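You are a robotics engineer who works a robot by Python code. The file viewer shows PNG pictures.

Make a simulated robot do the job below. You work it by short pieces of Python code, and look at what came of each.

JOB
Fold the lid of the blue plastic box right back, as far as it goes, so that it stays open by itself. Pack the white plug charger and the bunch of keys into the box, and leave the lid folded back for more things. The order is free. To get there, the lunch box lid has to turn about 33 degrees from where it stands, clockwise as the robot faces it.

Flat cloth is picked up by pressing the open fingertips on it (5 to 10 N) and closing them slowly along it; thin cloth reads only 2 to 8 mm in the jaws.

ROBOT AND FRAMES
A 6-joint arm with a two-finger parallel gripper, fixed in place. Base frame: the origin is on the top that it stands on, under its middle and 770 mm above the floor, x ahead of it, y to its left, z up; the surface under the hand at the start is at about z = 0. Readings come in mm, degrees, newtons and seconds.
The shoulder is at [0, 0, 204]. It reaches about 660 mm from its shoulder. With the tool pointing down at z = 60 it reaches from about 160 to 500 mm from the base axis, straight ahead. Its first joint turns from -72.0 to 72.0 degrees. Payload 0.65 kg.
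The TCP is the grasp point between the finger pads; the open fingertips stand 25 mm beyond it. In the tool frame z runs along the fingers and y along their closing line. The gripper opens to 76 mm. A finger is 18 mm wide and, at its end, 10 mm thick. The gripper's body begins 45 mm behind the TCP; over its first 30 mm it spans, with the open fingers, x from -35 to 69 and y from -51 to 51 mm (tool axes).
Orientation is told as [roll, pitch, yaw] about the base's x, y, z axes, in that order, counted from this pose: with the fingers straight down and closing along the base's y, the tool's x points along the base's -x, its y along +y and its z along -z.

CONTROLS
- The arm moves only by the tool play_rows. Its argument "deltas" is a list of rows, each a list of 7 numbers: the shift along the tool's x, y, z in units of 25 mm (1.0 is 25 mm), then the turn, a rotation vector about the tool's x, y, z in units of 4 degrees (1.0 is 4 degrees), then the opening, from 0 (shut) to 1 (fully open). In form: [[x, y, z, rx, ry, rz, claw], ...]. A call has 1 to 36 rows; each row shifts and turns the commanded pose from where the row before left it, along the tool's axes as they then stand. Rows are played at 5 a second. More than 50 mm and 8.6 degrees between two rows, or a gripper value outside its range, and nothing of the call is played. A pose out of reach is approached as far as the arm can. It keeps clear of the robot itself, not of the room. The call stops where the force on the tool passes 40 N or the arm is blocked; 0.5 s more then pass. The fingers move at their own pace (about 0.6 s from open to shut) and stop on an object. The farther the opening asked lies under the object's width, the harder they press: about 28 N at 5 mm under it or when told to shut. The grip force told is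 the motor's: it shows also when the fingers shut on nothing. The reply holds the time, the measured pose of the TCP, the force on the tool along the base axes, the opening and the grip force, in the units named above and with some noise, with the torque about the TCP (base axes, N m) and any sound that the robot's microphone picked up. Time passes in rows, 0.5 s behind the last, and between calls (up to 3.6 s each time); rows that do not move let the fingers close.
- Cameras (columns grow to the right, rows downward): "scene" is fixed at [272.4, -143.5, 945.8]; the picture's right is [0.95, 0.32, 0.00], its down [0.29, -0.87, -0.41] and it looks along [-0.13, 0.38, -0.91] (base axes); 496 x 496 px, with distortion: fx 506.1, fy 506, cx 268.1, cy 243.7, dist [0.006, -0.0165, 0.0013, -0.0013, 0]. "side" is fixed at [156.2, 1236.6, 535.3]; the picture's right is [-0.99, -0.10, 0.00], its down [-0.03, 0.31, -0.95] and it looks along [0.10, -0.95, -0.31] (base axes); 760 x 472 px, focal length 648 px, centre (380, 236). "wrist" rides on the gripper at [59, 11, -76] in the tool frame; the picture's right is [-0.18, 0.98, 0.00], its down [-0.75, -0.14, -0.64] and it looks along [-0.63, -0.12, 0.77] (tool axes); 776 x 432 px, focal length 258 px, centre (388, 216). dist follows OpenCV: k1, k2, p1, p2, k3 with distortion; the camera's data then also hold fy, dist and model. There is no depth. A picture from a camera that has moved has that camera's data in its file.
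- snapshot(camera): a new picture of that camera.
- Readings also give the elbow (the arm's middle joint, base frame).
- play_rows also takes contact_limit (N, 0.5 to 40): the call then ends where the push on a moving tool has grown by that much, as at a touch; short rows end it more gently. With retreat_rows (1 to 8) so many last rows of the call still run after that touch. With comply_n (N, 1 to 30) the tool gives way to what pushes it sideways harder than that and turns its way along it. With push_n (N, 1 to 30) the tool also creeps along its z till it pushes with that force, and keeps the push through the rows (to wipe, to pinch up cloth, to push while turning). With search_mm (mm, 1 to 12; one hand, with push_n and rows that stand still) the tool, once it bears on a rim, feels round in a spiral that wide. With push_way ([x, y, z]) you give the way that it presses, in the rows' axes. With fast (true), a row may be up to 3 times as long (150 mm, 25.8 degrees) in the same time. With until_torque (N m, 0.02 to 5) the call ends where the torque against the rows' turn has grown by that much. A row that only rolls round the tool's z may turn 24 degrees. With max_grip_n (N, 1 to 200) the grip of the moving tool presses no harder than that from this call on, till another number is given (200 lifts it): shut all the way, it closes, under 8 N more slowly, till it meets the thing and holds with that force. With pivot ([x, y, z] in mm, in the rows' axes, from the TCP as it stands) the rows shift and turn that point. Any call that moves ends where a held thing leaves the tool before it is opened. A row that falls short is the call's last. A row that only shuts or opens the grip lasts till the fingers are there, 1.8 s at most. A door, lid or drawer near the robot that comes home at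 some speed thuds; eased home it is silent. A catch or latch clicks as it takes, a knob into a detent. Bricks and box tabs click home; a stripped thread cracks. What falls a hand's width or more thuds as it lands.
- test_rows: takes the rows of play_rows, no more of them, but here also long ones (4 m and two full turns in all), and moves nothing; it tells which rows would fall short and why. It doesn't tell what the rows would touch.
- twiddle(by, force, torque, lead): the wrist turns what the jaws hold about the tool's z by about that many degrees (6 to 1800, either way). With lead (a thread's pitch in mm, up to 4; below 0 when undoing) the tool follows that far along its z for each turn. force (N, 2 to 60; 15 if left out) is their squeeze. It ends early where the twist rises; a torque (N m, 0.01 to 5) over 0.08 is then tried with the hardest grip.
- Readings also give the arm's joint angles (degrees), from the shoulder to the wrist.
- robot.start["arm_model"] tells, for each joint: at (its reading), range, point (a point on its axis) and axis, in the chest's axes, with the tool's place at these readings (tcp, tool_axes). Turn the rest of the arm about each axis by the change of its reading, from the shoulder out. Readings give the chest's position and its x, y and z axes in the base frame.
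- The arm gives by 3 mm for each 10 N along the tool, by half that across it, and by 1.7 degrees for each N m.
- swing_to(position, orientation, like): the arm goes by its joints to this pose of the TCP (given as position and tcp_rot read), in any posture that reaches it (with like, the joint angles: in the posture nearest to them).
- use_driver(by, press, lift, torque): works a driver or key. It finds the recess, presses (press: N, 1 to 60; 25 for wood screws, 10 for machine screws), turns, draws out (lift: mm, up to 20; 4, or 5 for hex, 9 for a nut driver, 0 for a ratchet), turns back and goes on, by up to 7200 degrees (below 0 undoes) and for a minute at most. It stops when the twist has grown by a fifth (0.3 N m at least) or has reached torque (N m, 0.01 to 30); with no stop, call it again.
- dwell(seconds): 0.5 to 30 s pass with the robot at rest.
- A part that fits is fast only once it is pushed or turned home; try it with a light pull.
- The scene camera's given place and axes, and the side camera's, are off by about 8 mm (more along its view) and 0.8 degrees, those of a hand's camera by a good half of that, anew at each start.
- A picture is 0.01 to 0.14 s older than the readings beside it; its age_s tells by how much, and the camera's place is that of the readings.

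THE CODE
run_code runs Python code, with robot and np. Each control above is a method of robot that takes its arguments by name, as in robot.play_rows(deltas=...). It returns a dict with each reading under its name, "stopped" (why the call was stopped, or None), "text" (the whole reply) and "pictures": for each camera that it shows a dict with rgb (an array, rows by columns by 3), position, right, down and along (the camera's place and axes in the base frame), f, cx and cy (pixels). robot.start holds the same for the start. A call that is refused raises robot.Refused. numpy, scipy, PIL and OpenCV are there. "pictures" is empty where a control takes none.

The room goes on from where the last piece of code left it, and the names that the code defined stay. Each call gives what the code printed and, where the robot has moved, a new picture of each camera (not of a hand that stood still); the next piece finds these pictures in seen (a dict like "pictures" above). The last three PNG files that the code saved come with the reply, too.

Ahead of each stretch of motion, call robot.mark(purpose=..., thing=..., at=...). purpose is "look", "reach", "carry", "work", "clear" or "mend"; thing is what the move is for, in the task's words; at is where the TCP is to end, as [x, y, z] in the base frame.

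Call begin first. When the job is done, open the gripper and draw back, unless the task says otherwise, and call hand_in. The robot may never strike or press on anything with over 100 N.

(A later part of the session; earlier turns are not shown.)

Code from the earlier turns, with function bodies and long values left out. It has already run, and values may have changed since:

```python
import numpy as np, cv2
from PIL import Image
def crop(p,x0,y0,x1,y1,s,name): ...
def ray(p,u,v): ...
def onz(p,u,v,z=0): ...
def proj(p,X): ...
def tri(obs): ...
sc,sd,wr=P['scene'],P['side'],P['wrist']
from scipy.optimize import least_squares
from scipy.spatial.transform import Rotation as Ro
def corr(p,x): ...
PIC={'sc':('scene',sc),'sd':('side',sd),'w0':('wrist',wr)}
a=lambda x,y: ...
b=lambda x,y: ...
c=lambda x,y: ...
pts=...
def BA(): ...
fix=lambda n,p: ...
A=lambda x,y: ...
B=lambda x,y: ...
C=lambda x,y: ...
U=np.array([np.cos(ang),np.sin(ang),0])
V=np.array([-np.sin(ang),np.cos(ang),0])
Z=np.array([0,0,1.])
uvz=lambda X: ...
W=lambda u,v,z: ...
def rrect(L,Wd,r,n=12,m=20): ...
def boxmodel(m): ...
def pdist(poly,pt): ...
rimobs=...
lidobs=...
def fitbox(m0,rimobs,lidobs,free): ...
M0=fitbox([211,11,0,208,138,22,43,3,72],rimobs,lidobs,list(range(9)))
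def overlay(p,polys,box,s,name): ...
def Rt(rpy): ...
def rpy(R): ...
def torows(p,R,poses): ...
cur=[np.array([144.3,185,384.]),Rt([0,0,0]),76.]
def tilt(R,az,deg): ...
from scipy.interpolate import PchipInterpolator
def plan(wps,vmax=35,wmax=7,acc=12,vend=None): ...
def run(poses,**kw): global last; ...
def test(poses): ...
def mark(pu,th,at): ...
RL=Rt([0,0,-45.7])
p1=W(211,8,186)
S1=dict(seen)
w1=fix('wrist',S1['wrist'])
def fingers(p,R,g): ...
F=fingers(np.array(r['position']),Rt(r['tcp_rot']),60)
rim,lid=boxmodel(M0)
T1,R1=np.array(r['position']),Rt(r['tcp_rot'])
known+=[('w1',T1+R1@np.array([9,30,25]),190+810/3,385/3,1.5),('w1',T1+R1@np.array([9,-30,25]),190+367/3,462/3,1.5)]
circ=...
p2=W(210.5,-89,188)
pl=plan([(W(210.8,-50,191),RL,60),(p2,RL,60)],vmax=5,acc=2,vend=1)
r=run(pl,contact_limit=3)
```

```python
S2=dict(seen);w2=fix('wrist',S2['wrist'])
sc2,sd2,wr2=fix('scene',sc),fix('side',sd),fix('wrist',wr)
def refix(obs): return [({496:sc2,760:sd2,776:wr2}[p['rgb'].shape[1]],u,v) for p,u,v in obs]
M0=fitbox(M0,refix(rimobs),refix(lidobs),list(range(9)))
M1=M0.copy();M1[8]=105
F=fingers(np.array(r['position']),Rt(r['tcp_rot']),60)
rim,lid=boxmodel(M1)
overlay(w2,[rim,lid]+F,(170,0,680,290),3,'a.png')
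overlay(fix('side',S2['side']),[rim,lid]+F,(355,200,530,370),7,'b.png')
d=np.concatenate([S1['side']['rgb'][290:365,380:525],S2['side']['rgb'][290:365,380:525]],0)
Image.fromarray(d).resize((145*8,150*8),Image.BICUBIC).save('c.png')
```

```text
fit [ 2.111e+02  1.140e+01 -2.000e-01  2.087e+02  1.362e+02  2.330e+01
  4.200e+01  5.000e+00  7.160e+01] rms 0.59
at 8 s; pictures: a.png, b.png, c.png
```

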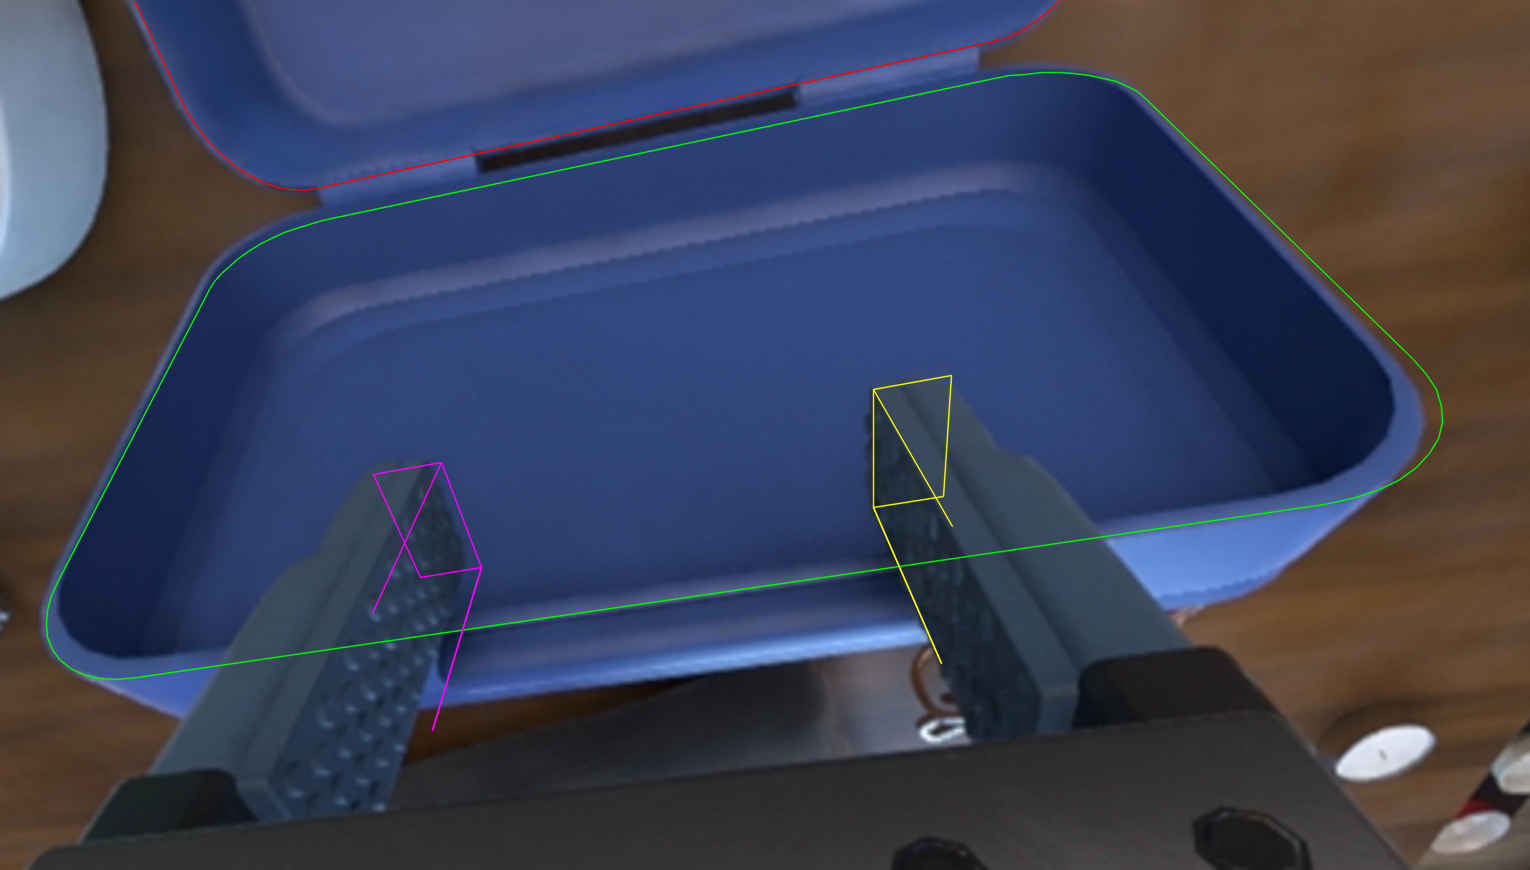

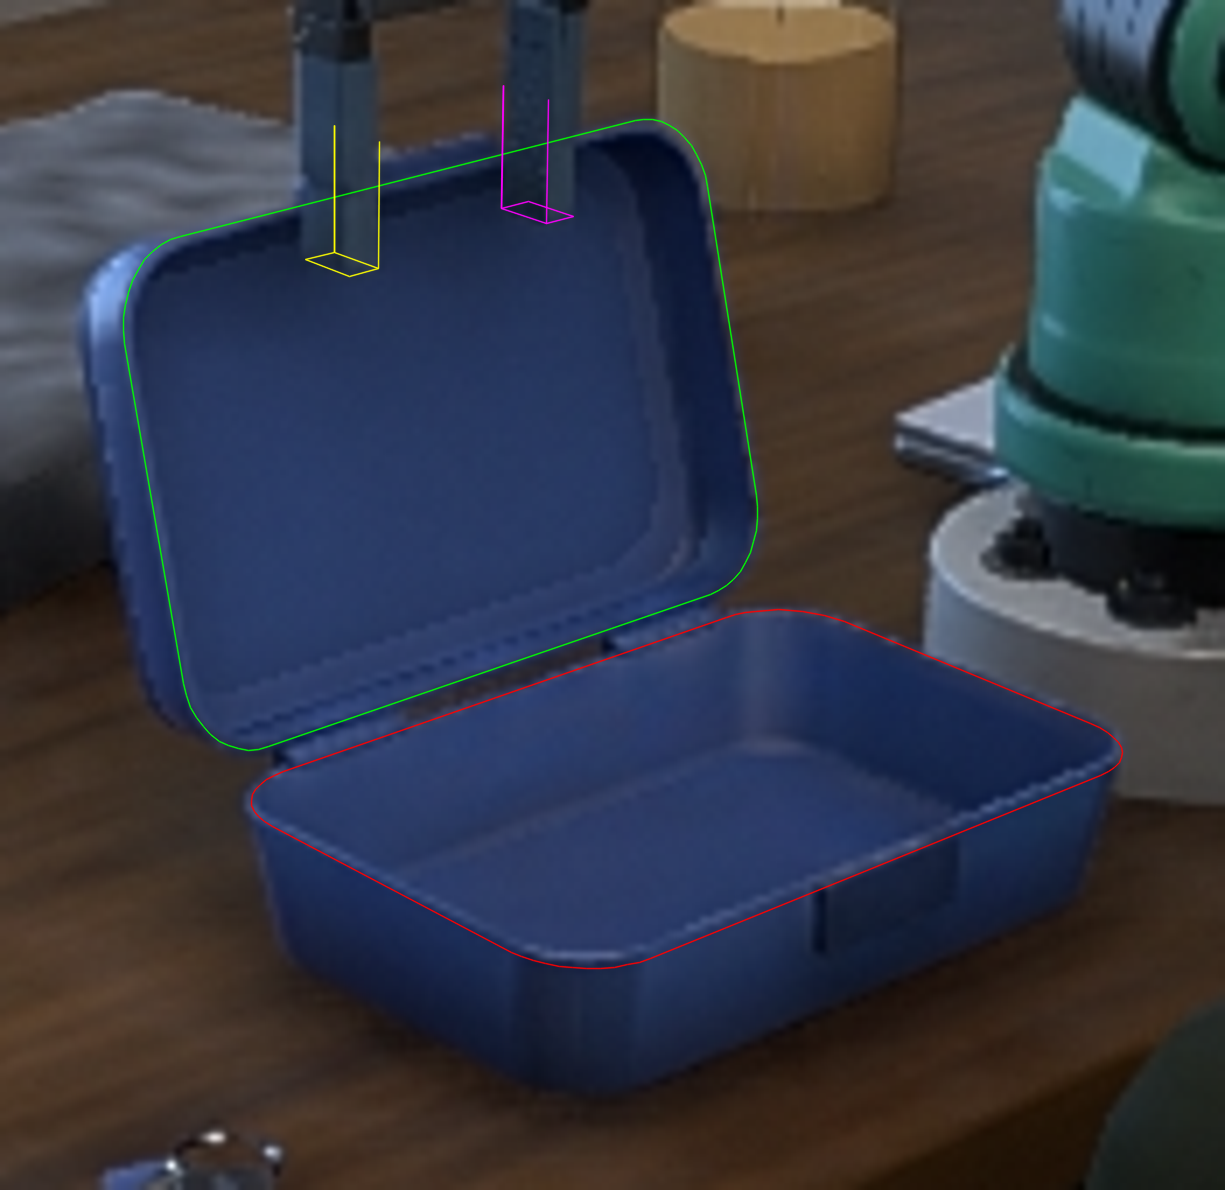

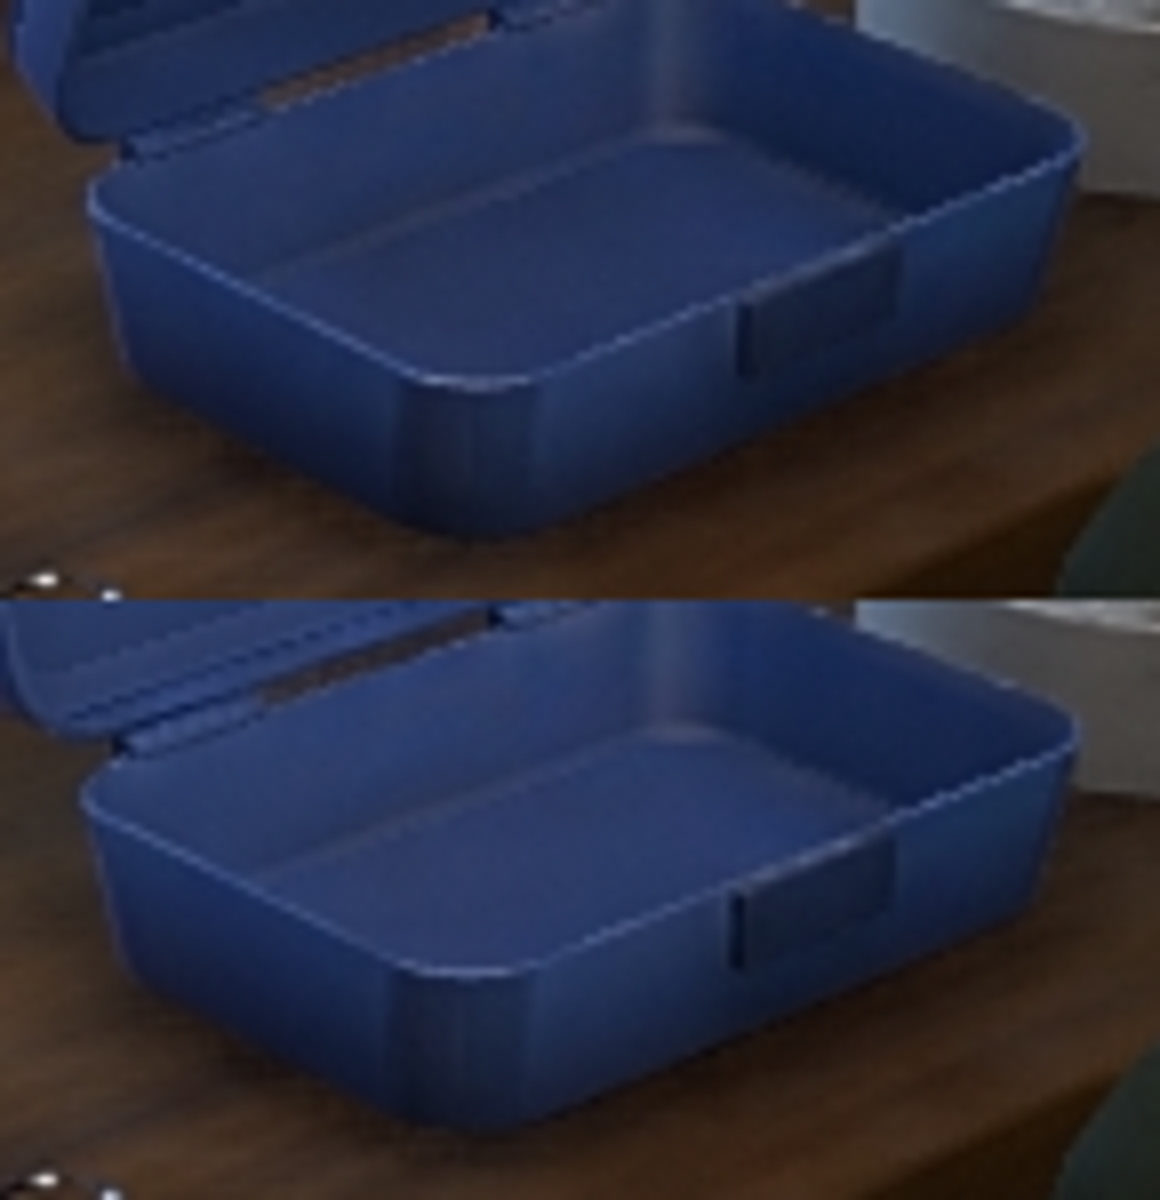

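```python
def shift(a,b,box):
    x0,y0,x1,y1=box
    g=lambda im:cv2.resize(im[y0-4:y1+4,x0-4:x1+4].astype(np.float32),None,fx=8,fy=8,interpolation=cv2.INTER_CUBIC)
    m=cv2.matchTemplate(g(b),g(a)[32:-32,32:-32],cv2.TM_CCOEFF_NORMED);_,mx,_,l=cv2.minMaxLoc(m);return ((l[0]-32)/8,(l[1]-32)/8,round(mx,2))
regs={'backfar':(386,310,400,324),'frontfar':(428,332,452,344),'frontnear':(504,300,519,314),'latch':(468,324,478,338)}
def boxshift(Sx): print({k:shift(S1['side']['rgb'],Sx['side']['rgb'],b_) for k,b_ in regs.items()})
boxshift(S2)
p3=W(210.5,-93,187)
mark('work','lid of the blue plastic box',p3)
r=run([((p2+p3)/2,RL,60),(p3,RL,60)],contact_limit=3)
print(r['pictures'].keys())
```

```text
{'backfar': (-0.375, -0.375, 0.92), 'frontfar': (-0.75, -1.25, 0.94), 'frontnear': (-0.5, -0.875, 0.94), 'latch': (-0.875, -1.25, 0.98)}
2 rows; t: 8.8
position: [215.1, 79.7, 185.8]
tcp_rot: [0.1, -0.1, -45.5]
ft_force: [-0.5, 0.2, -0.1]
wrist_torque: [0.01, 0.02, -0.02]
gripper_width: 59.9
grip_force: 0.0
joint angles: [-20.5, -19.3, 0.0, 101.5, 0.1, 89.9, 66.0]
elbow: [-62.2, -24.5, 391.1]
joints allow a turn about the tool's z of: [100.0, -230.0]
chest position: [0.2, 0.3, 204.9]
chest axes: [[1.0, 0.0, 0.0], [0.0, 1.0, 0.0], [0.0, 0.0, 1.0]]
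cmd [215.2  81.6 187. ] [  0.    0.  -45.7] uvz meas [209.1 -94.3 185.8]
dict_keys([])
at 9 s; pictures: scene, wrist, side
```

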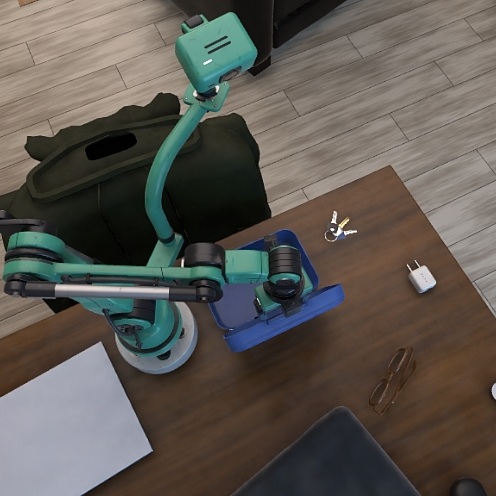

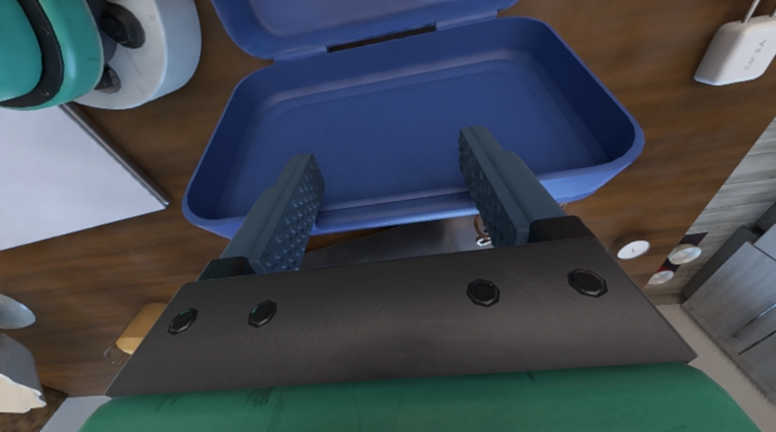

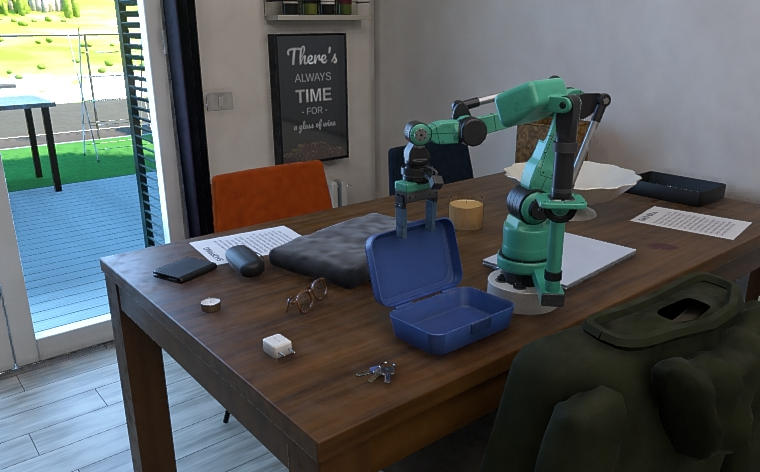

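```python
S3=dict(seen);boxshift(S2);boxshift(S3)
Q={'backfar':W(312,-45,42),'frontfar':W(308,72,42),'frontnear':W(114,72,42),'latch':W(238,82,33)}
def boxpose(Sx):
    ob=np.array([shift(S1['side']['rgb'],Sx['side']['rgb'],regs[k])[:2] for k in Q]);X=np.array(list(Q.values()));piv=W(211,-48,0)
    f=lambda x:(proj(sd2,Ro.from_rotvec(U*np.radians(x[1])).apply(X-piv)+piv+x[0]*V)-proj(sd2,X)-ob).ravel()
    s=least_squares(f,[0,0]);print('dv, tilt',s.x.round(2),s.fun.round(2))
boxpose(S2);boxpose(S3)
d=np.concatenate([S1['side']['rgb'][290:365,380:525],S3['side']['rgb'][290:365,380:525]],0)
Image.fromarray(d).resize((145*8,150*8),Image.BICUBIC).save('c.png')
```

```text
{'backfar': (-0.375, -0.375, 0.92), 'frontfar': (-0.75, -1.25, 0.94), 'frontnear': (-0.5, -0.875, 0.94), 'latch': (-0.875, -1.25, 0.98)}
{'backfar': (-0.875, -0.75, 0.92), 'frontfar': (-1.875, -3.125, 0.94), 'frontnear': (-1.125, -2.625, 0.93), 'latch': (-1.5, -3.25, 0.98)}
dv, tilt [-1.15  0.71] [-0.22  0.05  0.07  0.08 -0.16 -0.16  0.24  0.08]
dv, tilt [-2.06  2.07] [-0.4   0.05  0.41  0.02 -0.29 -0.15  0.19  0.12]
at 9 s; pictures: c.png
```

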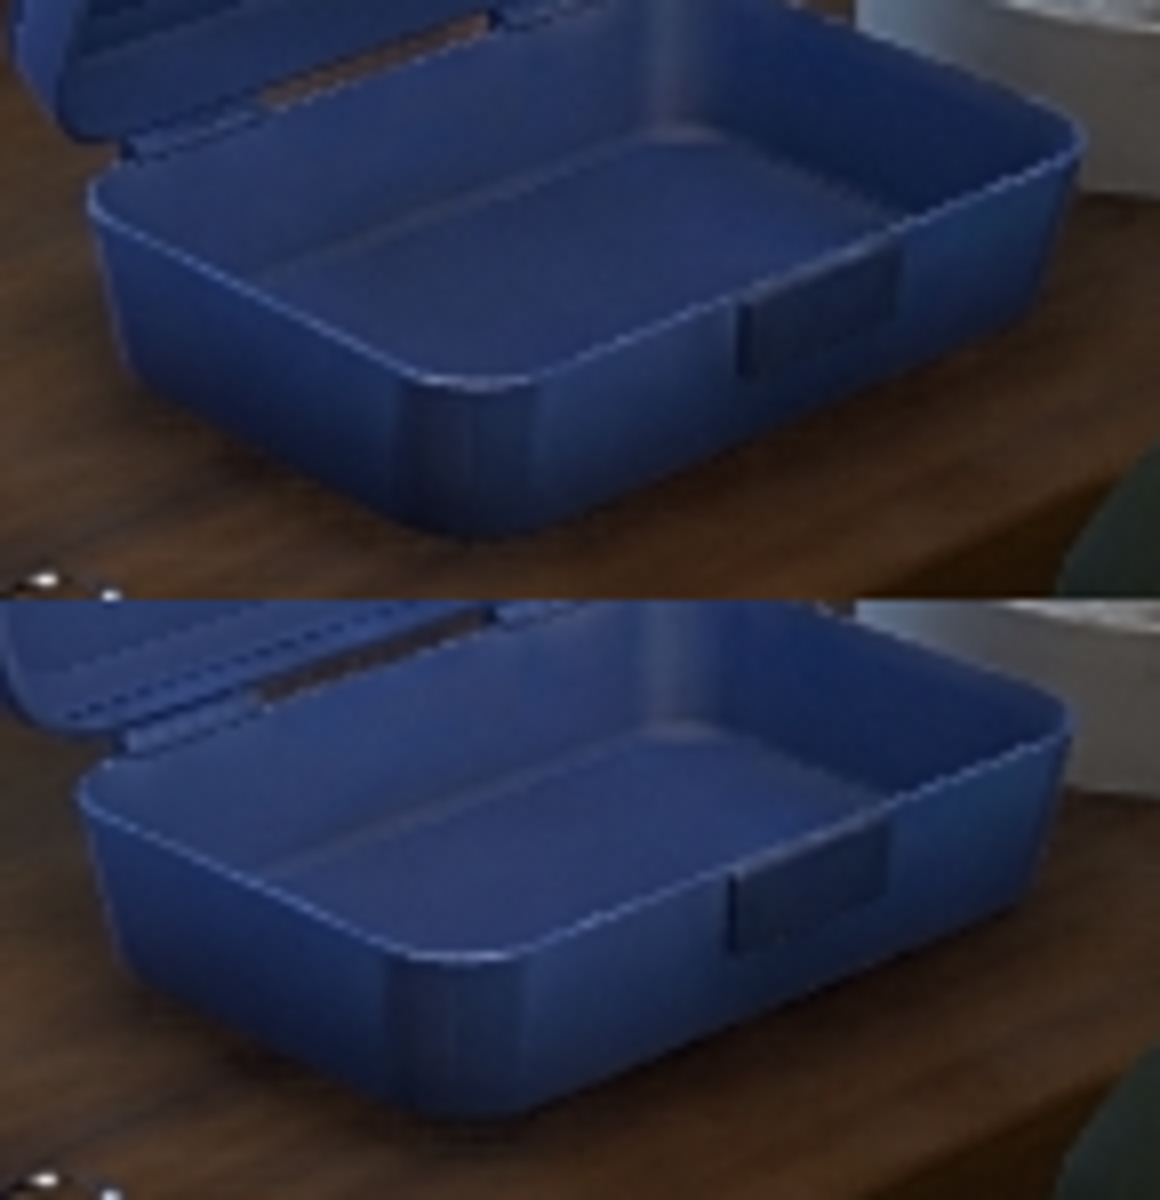

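```python
Rc0=tilt(Rt([0,0,-44.3]),-44.3,10)
Rc=tilt(Rc0,45.7,5)
cc=np.array([445,262.5,12.])
pg=cc-Rc[:,2]*20
ppre=pg-Rc[:,2]*45
pc=W(213,-79,194)
sv=list(cur)
pl1=[(W(210.5,-90,187.5),RL,60),(W(210.5,-85.5,189),RL,60),(pc,RL,60)]
cur[:]=pl1[-1]
pl2=plan([(W(270,-68,222),RL,60),(W(380,-85,200),tilt(tilt(RL,-44.3,5),45.7,2.5),58),(ppre,Rc,56)])
cur[:]=sv
test(pl1+pl2+[(pg,Rc,56)])
print([uvz(p[0]) for p in pl2])
mark('clear','lid of the blue plastic box',pc)
r=run(pl1)
mark('reach','white plug charger',pg)
r=run(pl2)
```

```text
17 every row is in reach
[array([218.2, -77.3, 198. ]), array([233. , -73.3, 208.5]), array([260.3, -68.7, 220.9]), array([295. , -68.9, 220.4]), array([328.9, -74. , 214.6]), array([362., -81., 206.]), array([393.9, -88. , 193.9]), array([422.5, -94.2, 174.9]), array([ 447.1, -100.1,  150.9]), array([ 468.1, -105.6,  123.7]), array([ 483.9, -110.4,   98.1]), array([ 492.5, -113.3,   81.8]), array([ 495.4, -114.4,   75.8])]
3 rows; t: 9.8
position: [208.2, 91.8, 195.2]
tcp_rot: [0.1, -0.1, -45.5]
ft_force: [-0.1, 0.2, 0.5]
wrist_torque: [0.02, -0.02, -0.02]
gripper_width: 59.9
grip_force: 0.0
joint angles: [-24.0, -20.5, 0.0, 99.0, 0.0, 89.9, 69.5]
elbow: [-63.0, -29.5, 393.2]
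joints allow a turn about the tool's z of: [100.0, -240.0]
chest position: [0.2, 0.3, 204.9]
chest axes: [[1.0, 0.0, 0.0], [0.0, 1.0, 0.0], [0.0, 0.0, 1.0]]
cmd [207.1  93.3 194. ] [  0.    0.  -45.7] uvz meas [212.7 -80.8 195.2]
13 rows; t: 12.7
position: [433.6, 265.9, 75.2]
tcp_rot: [5.1, -9.8, -45.4]
ft_force: [0.3, -0.9, 0.9]
wrist_torque: [0.01, 0.0, 0.07]
gripper_width: 56.9
grip_force: 0.0
joint angles: [-34.3, 71.4, 0.0, 98.6, -8.7, 83.1, 79.6]
elbow: [155.9, 103.9, 269.3]
joints allow a turn about the tool's z of: [90.0, -250.0]
chest position: [0.2, 0.3, 204.9]
chest axes: [[1.0, 0.0, 0.0], [0.0, 1.0, 0.0], [0.0, 0.0, 1.0]]
cmd [433.  266.4  75.8] [  5.1 -10.  -45.2] uvz meas [ 495.4 -115.1   75.2]
at 13 s; pictures: scene, wrist, side
```

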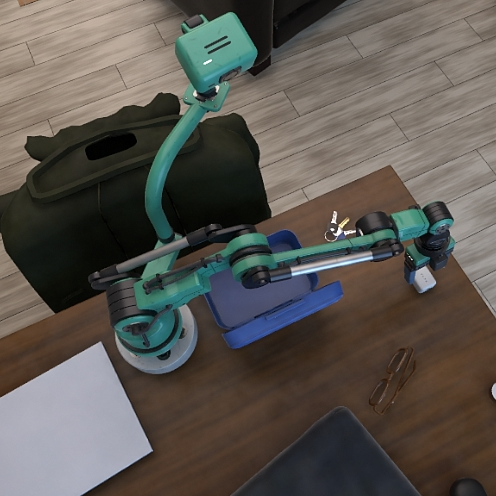

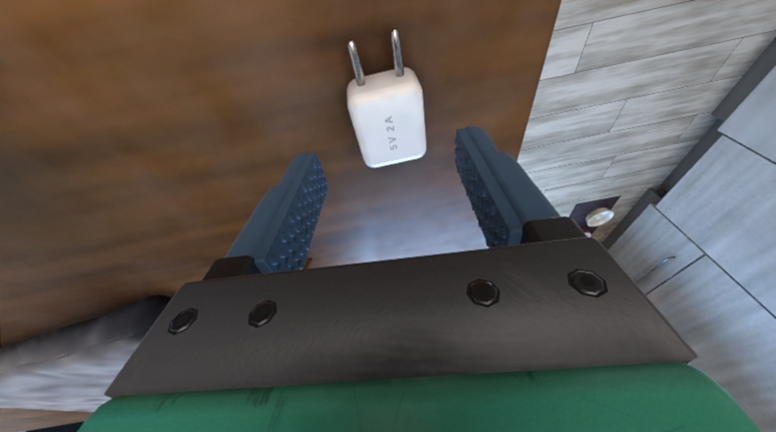

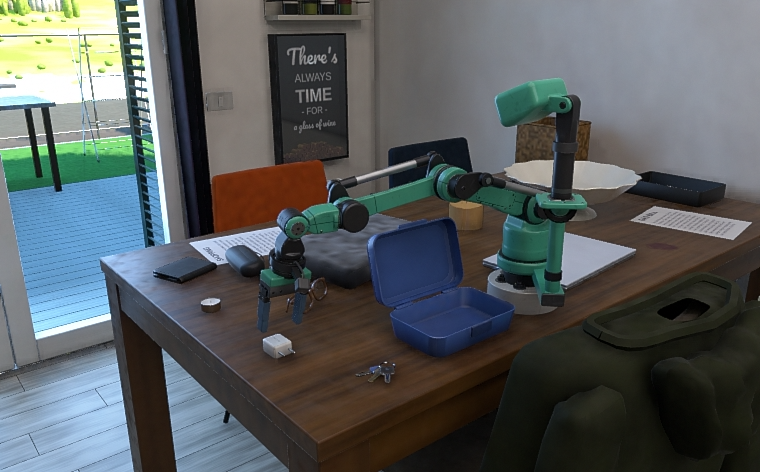

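```python
S4=dict(seen);w4=fix('wrist',S4['wrist']);boxpose(S4)
crop(S4['scene'],190,190,470,360,5,'a.png')
crop(S4['side'],250,140,530,370,5,'b.png')
a_=np.radians(45.7);cu=np.array([np.cos(a_),np.sin(a_),0]);cv=np.cross(Z,cu)
q=rrect(36,44,5);top=np.array([445,262.5,23])+q[:,:1]*cu+q[:,1:]*cv
overlay(w4,[top]+fingers(pg,Rc,56)+[np.array([[409.7,283.3,12],[423,296.8,12]])],(280,10,500,200),6,'c.png')
```

```text
dv, tilt [-1.84 -0.23] [-0.09 -0.05  0.18  0.02 -0.47 -0.06  0.39  0.05]
at 13 s; pictures: a.png, b.png, c.png
```

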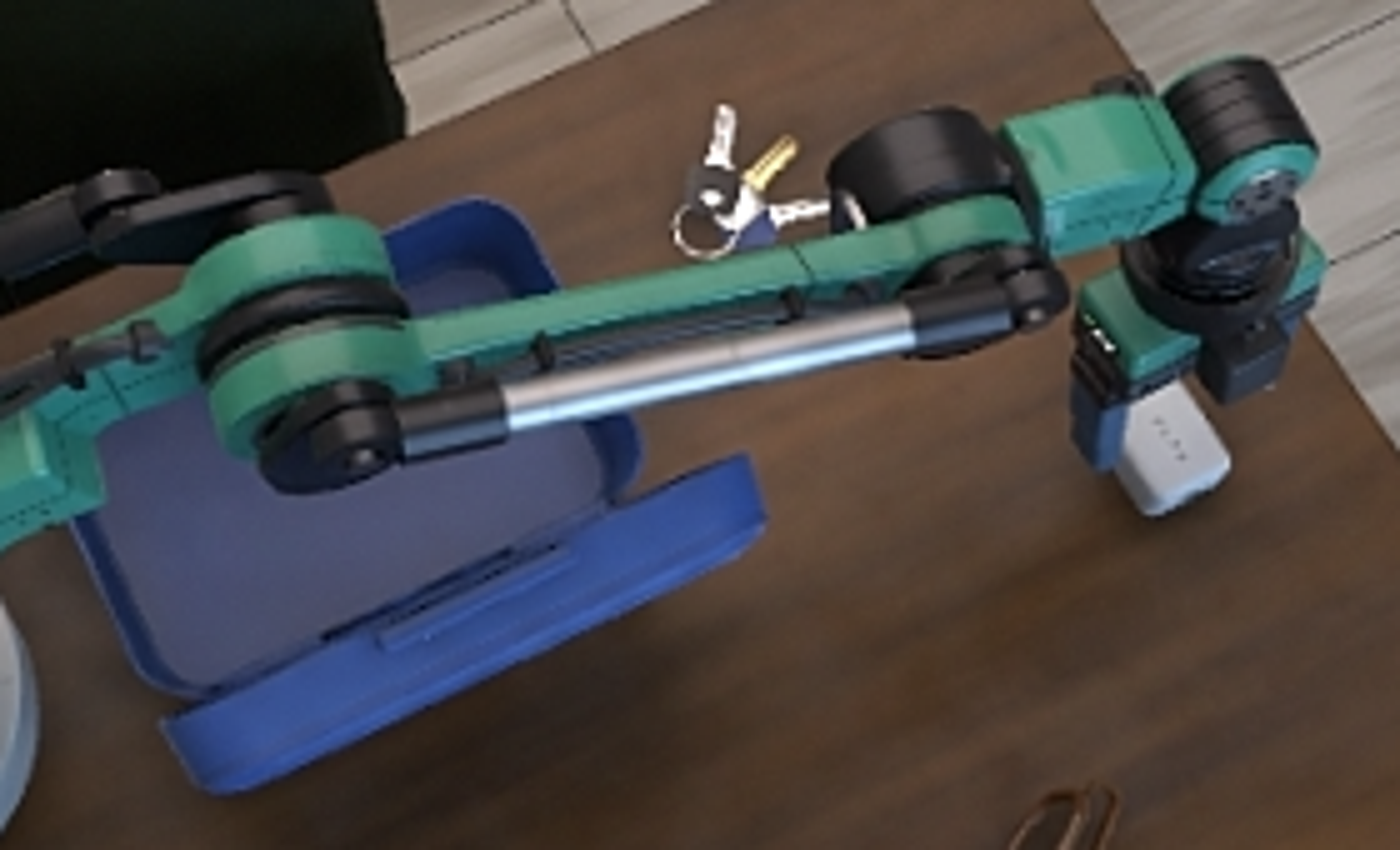

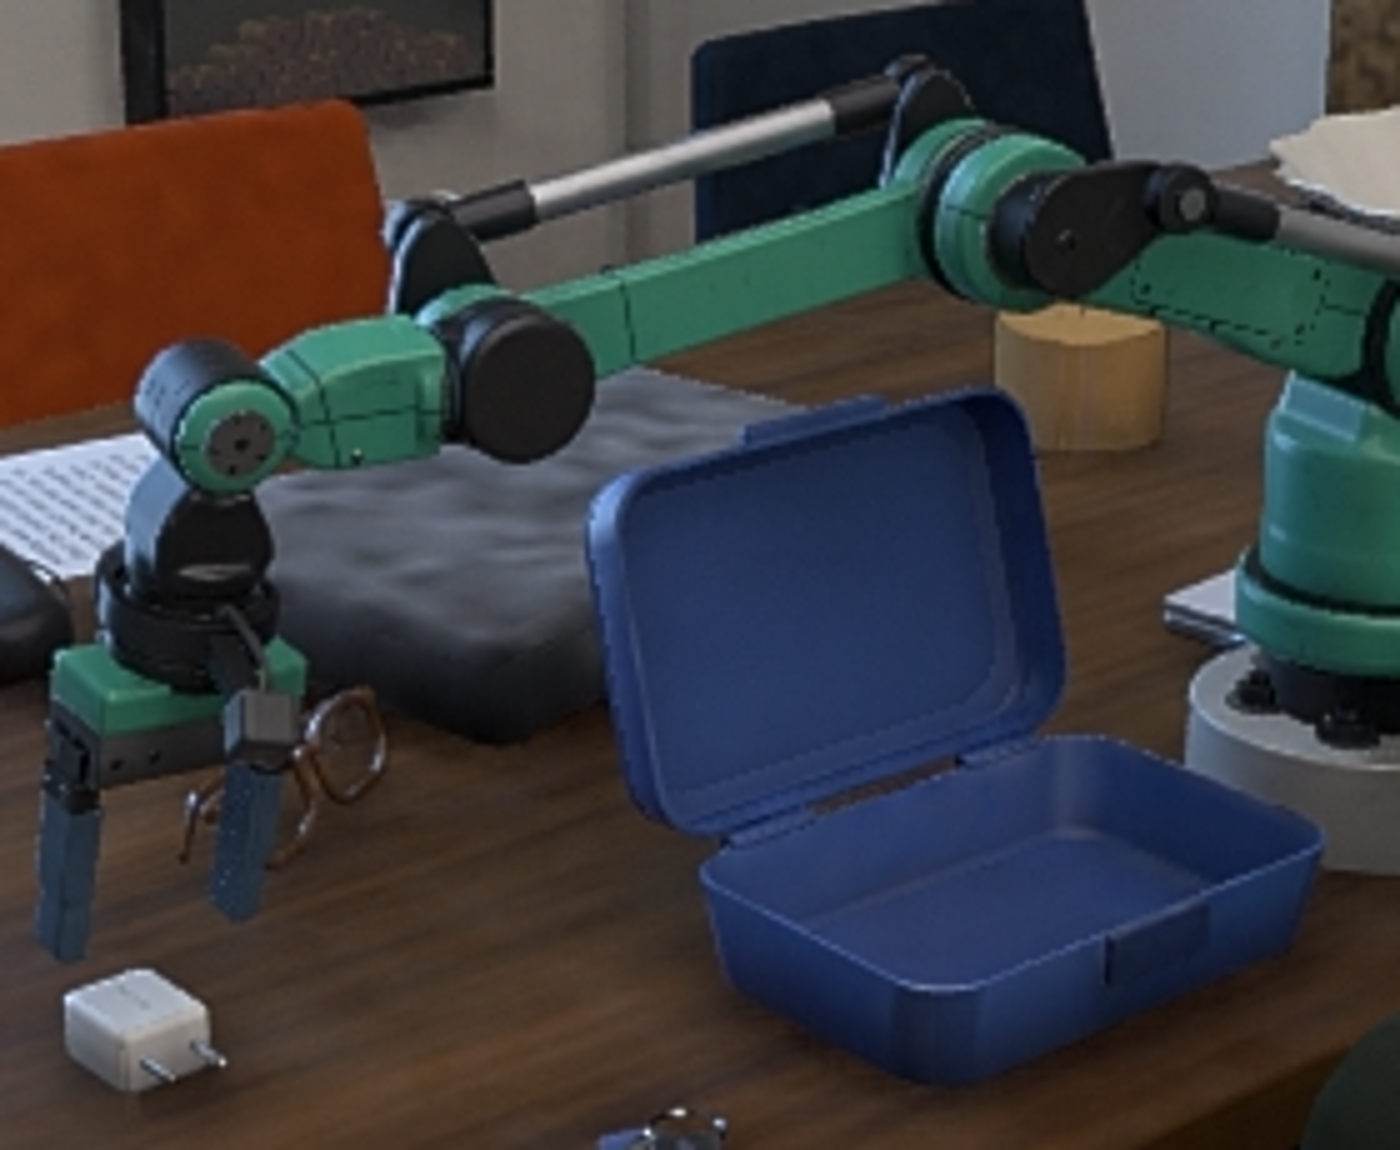

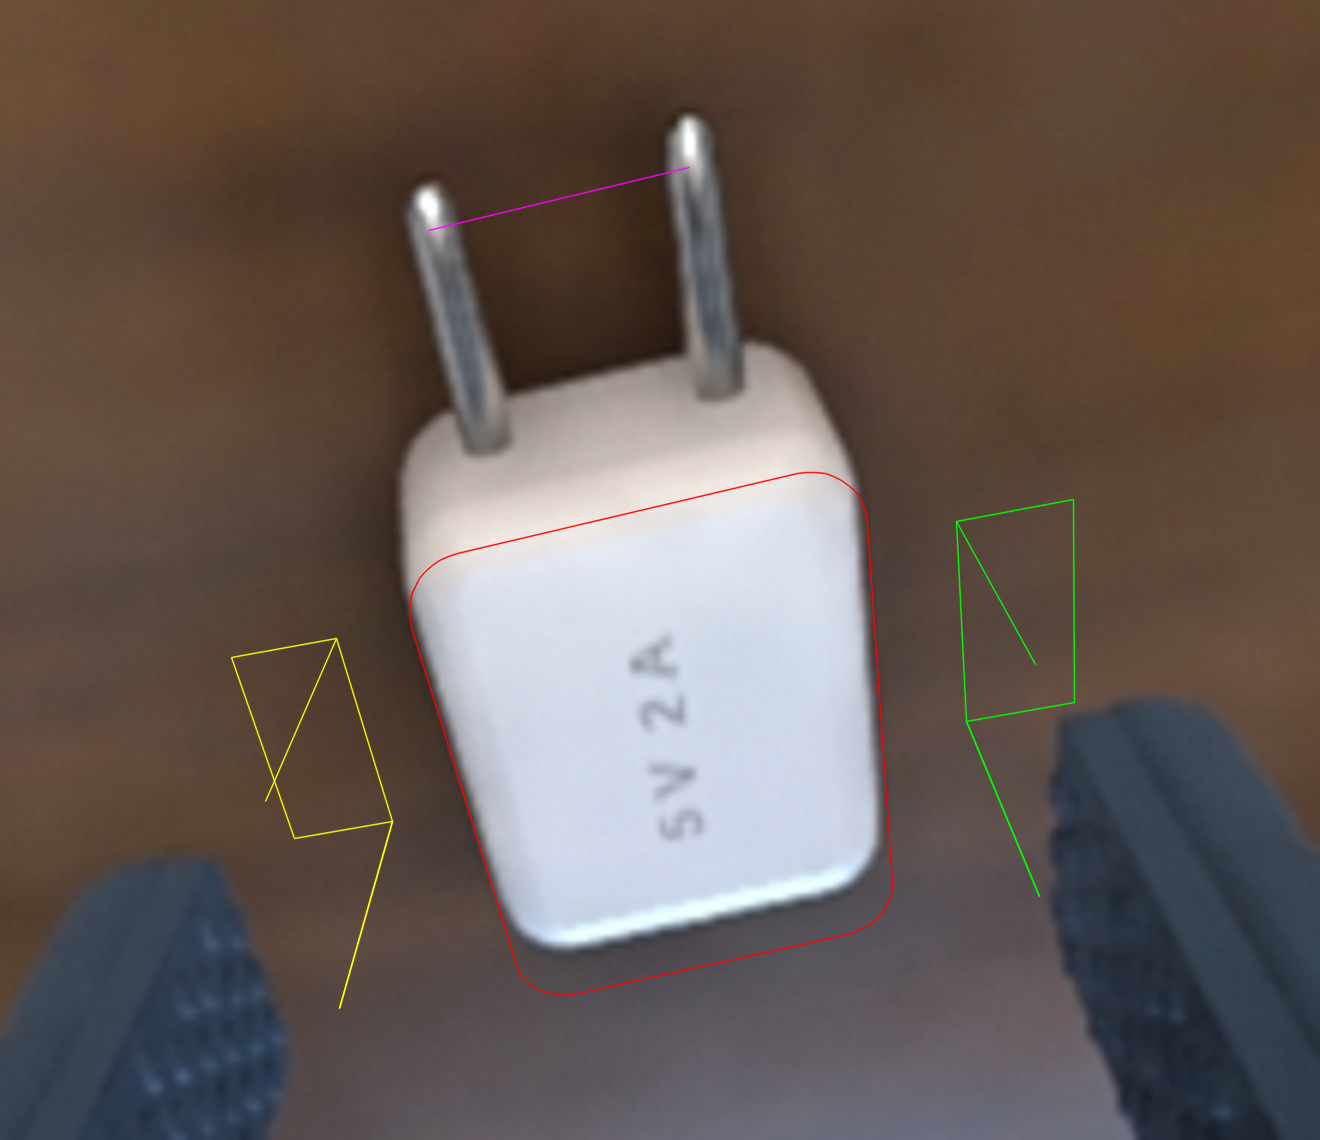

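```python
PIC['w4']=('wrist',S4['wrist'])
pts['pr1'].append(('w4',280+428/6,10+190/6));pts['pr2'].append(('w4',280+689/6,10+122/6));pts['chtop'].append(('w4',280+667/6,10+742/6))
CX=BA()
Rc0=tilt(Rt([0,0,-44.3]),-44.3,12)
Rc=tilt(Rc0,45.7,4.5)
cc=np.array([445,262.5,11.5])+2.5*cv-0.5*cu
pg=cc-Rc[:,2]*20
print([f[:,2].min() for f in fingers(pg,Rc,56)])
pl=plan([(pg,Rc,56)],vmax=14,acc=8,vend=4)
test(pl)
mark('reach','white plug charger',pg)
r=run(pl+[(pg,Rc,56),(pg,Rc,0)],max_grip_n=20)
```

```text
cost 28.878308197559207 142 max 5.217876265729221
[[ 5.03 -3.71  1.19 -0.64 -0.7   0.05]
 [-1.55 -5.04 -6.06 -0.17 -0.44  0.13]
 [-1.6   5.1   4.89  0.31  0.64 -0.66]] [71.5376719  43.47412153]
corner [323.9 506.3  -1.6]
lap1 [  73.2 -188.3   13.8]
lap2 [-93.8 -47.8  15. ]
pr1 [408.4 285.1  11.7]
pr2 [421.2 298.7  12. ]
chtop [443.1 264.4  23.3]
tabf [188.7 155.9 179.7]
tabn [142.3 109.5 179.4]
kb [247.9 314.3   5.7]
kbt [242.6 356.3   6.4]
kgt [272.3 351.1   3.5]
kut [2.970e+02 3.291e+02 1.000e-01]
[np.float64(6.9557562736167675), np.float64(1.7774559555790006)]
6 every row is in reach
8 rows; t: 15.8
position: [440.0, 264.0, 30.5]
tcp_rot: [4.6, -12.1, -45.1]
ft_force: [-0.5, 0.4, -0.3]
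mean force: [0.01, -0.26, -0.1]
wrist_torque: [0.01, 0.01, 0.02]
gripper_width: 35.9
grip_force: 16.9
joint angles: [-34.7, 81.1, 0.0, 102.2, -11.1, 83.4, 80.0]
elbow: [161.8, 113.2, 234.8]
joints allow a turn about the tool's z of: [90.0, -250.0]
chest position: [0.2, 0.3, 204.9]
chest axes: [[1.0, 0.0, 0.0], [0.0, 1.0, 0.0], [0.0, 0.0, 1.0]]
cmd [438.8 265.7  31. ] [  4.6 -12.  -45.3] uvz meas [ 498.7 -121.    30.5]
at 16 s; pictures: scene, wrist, side
```

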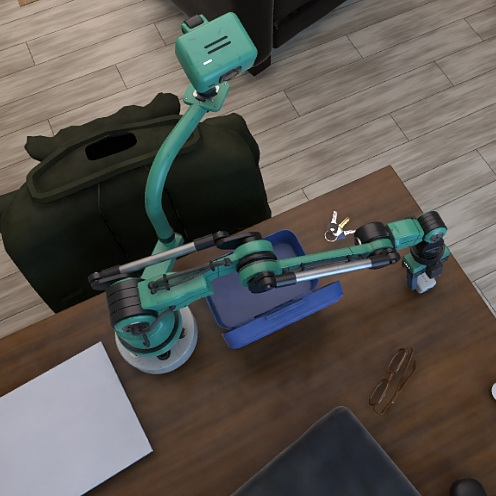

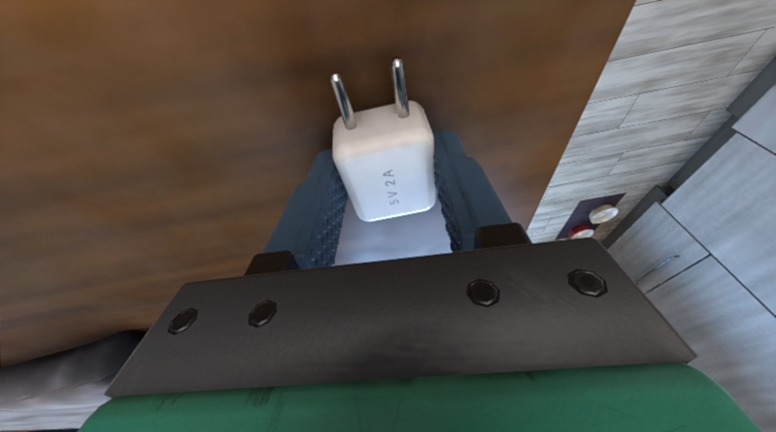

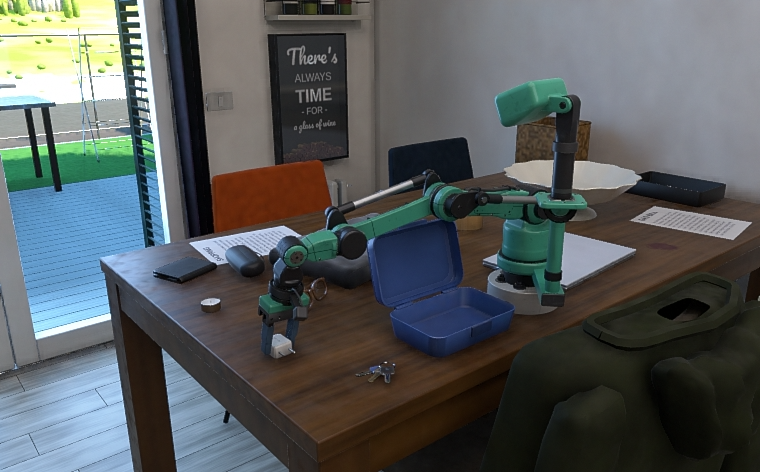

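```python
S5=dict(seen)
pp=W(178,10,40)
pl=plan([(W(488,-105,80),Rc,0),(W(400,-18,114),tilt(Rc0,45.7,2),0),(W(300,8,112),Rc0,0),(W(198,10,90),Rc0,0),(pp,Rc0,0)],vmax=32,acc=9,vend=5)
dn=[(pp-Z*k,Rc0,0) for k in (2,4,5.5,7,8.5,10)]
test(pl+dn)
```

```text
25 would fall short: row 21, 23 (row 21: joint 3 at its end (1 is at the shoulder); short by 4.0 mm and 0.0 degrees; no clear posture reaches the last pose from here)
at 16 s; pictures: scene, wrist, side
```

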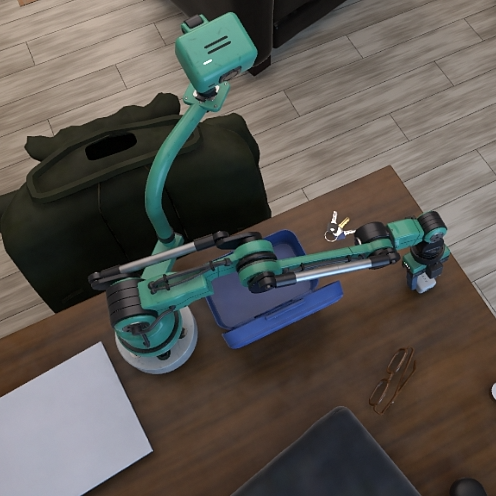

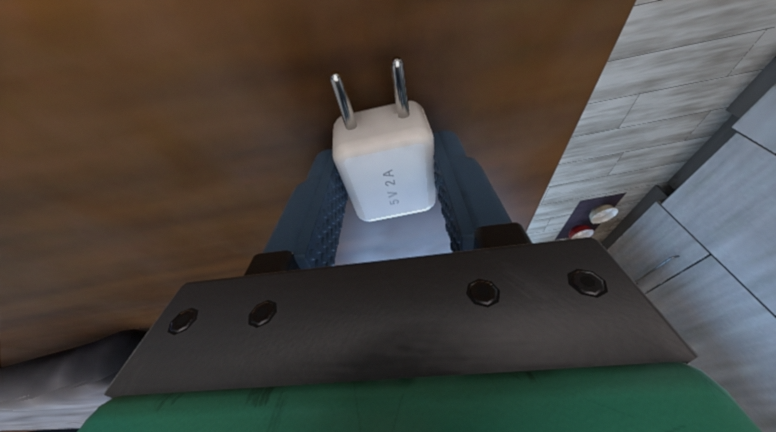

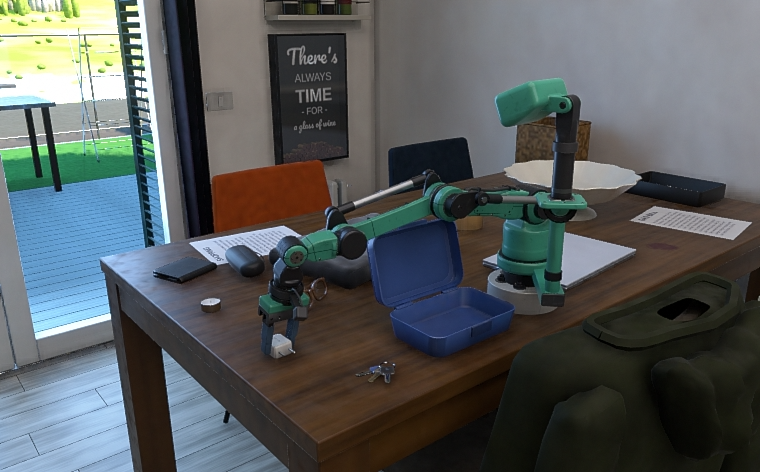

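```python
pp=W(194,12,40)
pl=plan([(W(488,-105,80),Rc,0),(W(400,-18,114),tilt(Rc0,45.7,2),0),(W(300,10,112),Rc0,0),(W(212,12,90),Rc0,0),(pp,Rc0,0)],vmax=32,acc=9,vend=5)
dn=[(pp-Z*k,Rc0,0) for k in (2,4,5,6,7,8,9)]
t=robot.test_rows(deltas=torows(cur[0],cur[1],pl+dn))['text'];print(t)
if t.startswith('every'):
    mark('carry','white plug charger',pp-7*Z)
    r=run(pl)
    if not r['stopped']: r=run(dn,contact_limit=2.5)
```

```text
would fall short: row 21, 24 (row 21: joint 3 at its end (1 is at the shoulder); short by 3.0 mm and 0.0 degrees; no clear posture reaches the last pose from here; it does with the tool turned by [-11.0, 10.0, -3.0] degrees about the base axes)
at 16 s; pictures: scene, wrist, side
```

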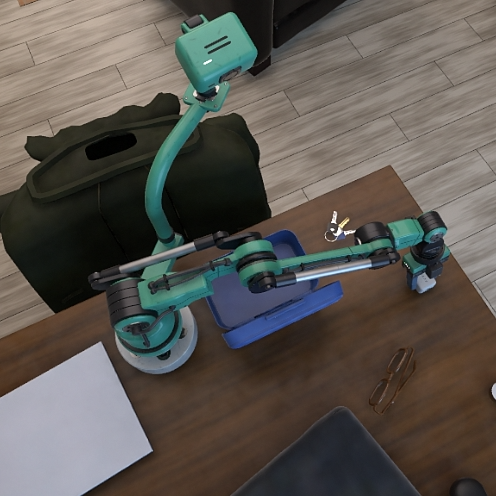

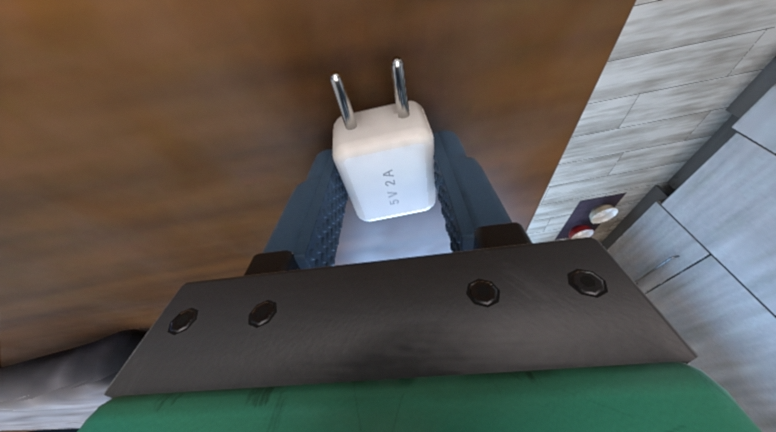

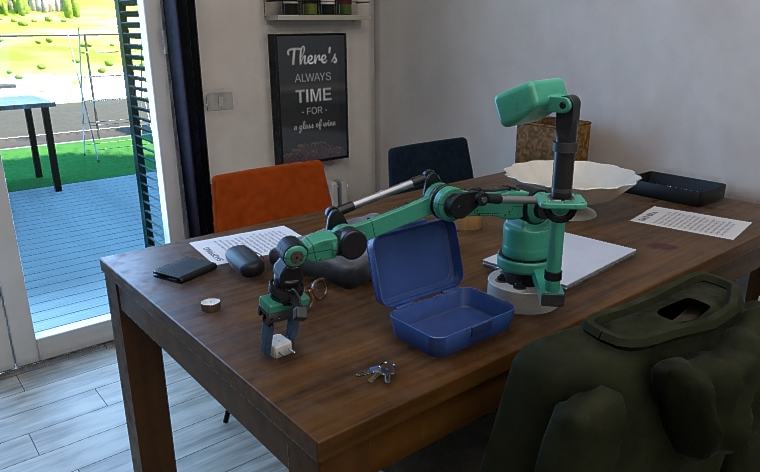

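```python
Rp=tilt(Rt([0,0,-45.5]),-45.5,12)
pp=W(266,-14,40)
pl=plan([(W(488,-105,80),Rc,0),(W(400,-28,114),tilt(Rp,45.7,2),0),(W(320,-14,112),Rp,0),(W(274,-14,90),Rp,0),(pp,Rp,0)],vmax=30,acc=9,vend=4)
dn=[(pp-Z*k,Rp,0) for k in (2,4,5,6,7,8,9)]
print([uvz(p[0]) for p in pl])
t=robot.test_rows(deltas=torows(cur[0],cur[1],pl+dn))['text'];print(t)
if t.startswith('every'):
    mark('carry','white plug charger',pp-7*Z)
    r=run(pl)
    if not r['stopped']: r=run(dn,contact_limit=2.5)
```

```text
[array([ 498.7, -118.2,   35.8]), array([ 497.3, -115.8,   48.6]), array([ 493. , -110.3,   68.8]), array([479.3, -96.7,  88.6]), array([459.8, -78.8,  99.9]), array([439. , -60.4, 107.6]), array([417.4, -42. , 112.5]), array([394.6, -24.5, 114. ]), array([367. , -16.8, 113.6]), array([338.2, -14.9, 112.8]), array([310.4, -13.5, 110.6]), array([287.6, -13.6, 101.9]), array([273.1, -14. ,  87.7]), array([268.7, -14. ,  71.2]), array([266.8, -14. ,  58. ]), array([266.2, -14. ,  48.3]), array([266. , -14. ,  42.3]), array([266., -14.,  40.])]
every row is in reach
18 rows; t: 19.7
position: [199.6, 176.8, 39.1]
tcp_rot: [-0.1, -12.1, -45.4]
ft_force: [-0.2, -0.1, -1.0]
wrist_torque: [0.01, 0.01, 0.02]
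gripper_width: 35.9
grip_force: 16.5
joint angles: [-48.9, 25.4, 0.0, 156.0, -12.1, 90.9, 94.2]
elbow: [54.9, 65.7, 385.7]
joints allow a turn about the tool's z of: [70.0, -260.0]
chest position: [0.2, 0.3, 204.9]
chest axes: [[1.0, 0.0, 0.0], [0.0, 1.0, 0.0], [0.0, 0.0, 1.0]]
cmd [199.2 176.8  40. ] [ -0.  -12.  -45.5] uvz meas [266.3 -14.3  39.1]
7 rows; t: 21.2
position: [199.9, 176.0, 34.5]
tcp_rot: [-0.1, -12.1, -45.4]
ft_force: [-0.3, 0.2, 0.4]
wrist_torque: [0.01, -0.01, -0.02]
gripper_width: 35.3
grip_force: 14.8
joint angles: [-48.9, 26.8, 0.0, 157.4, -12.1, 90.9, 94.2]
elbow: [60.5, 68.0, 383.1]
joints allow a turn about the tool's z of: [70.0, -260.0]
chest position: [0.2, 0.3, 204.9]
chest axes: [[1.0, 0.0, 0.0], [0.0, 1.0, 0.0], [0.0, 0.0, 1.0]]
stopped in row 5: the force on the tool changed by as much as was asked; the commanded pose now lies on the row's line, as far along as the tool got
cmd [199.9 176.   34.5] [ -0.1 -12.1 -45.4] uvz meas [265.9 -15.   34.5]
at 21 s; pictures: scene, wrist, side
```

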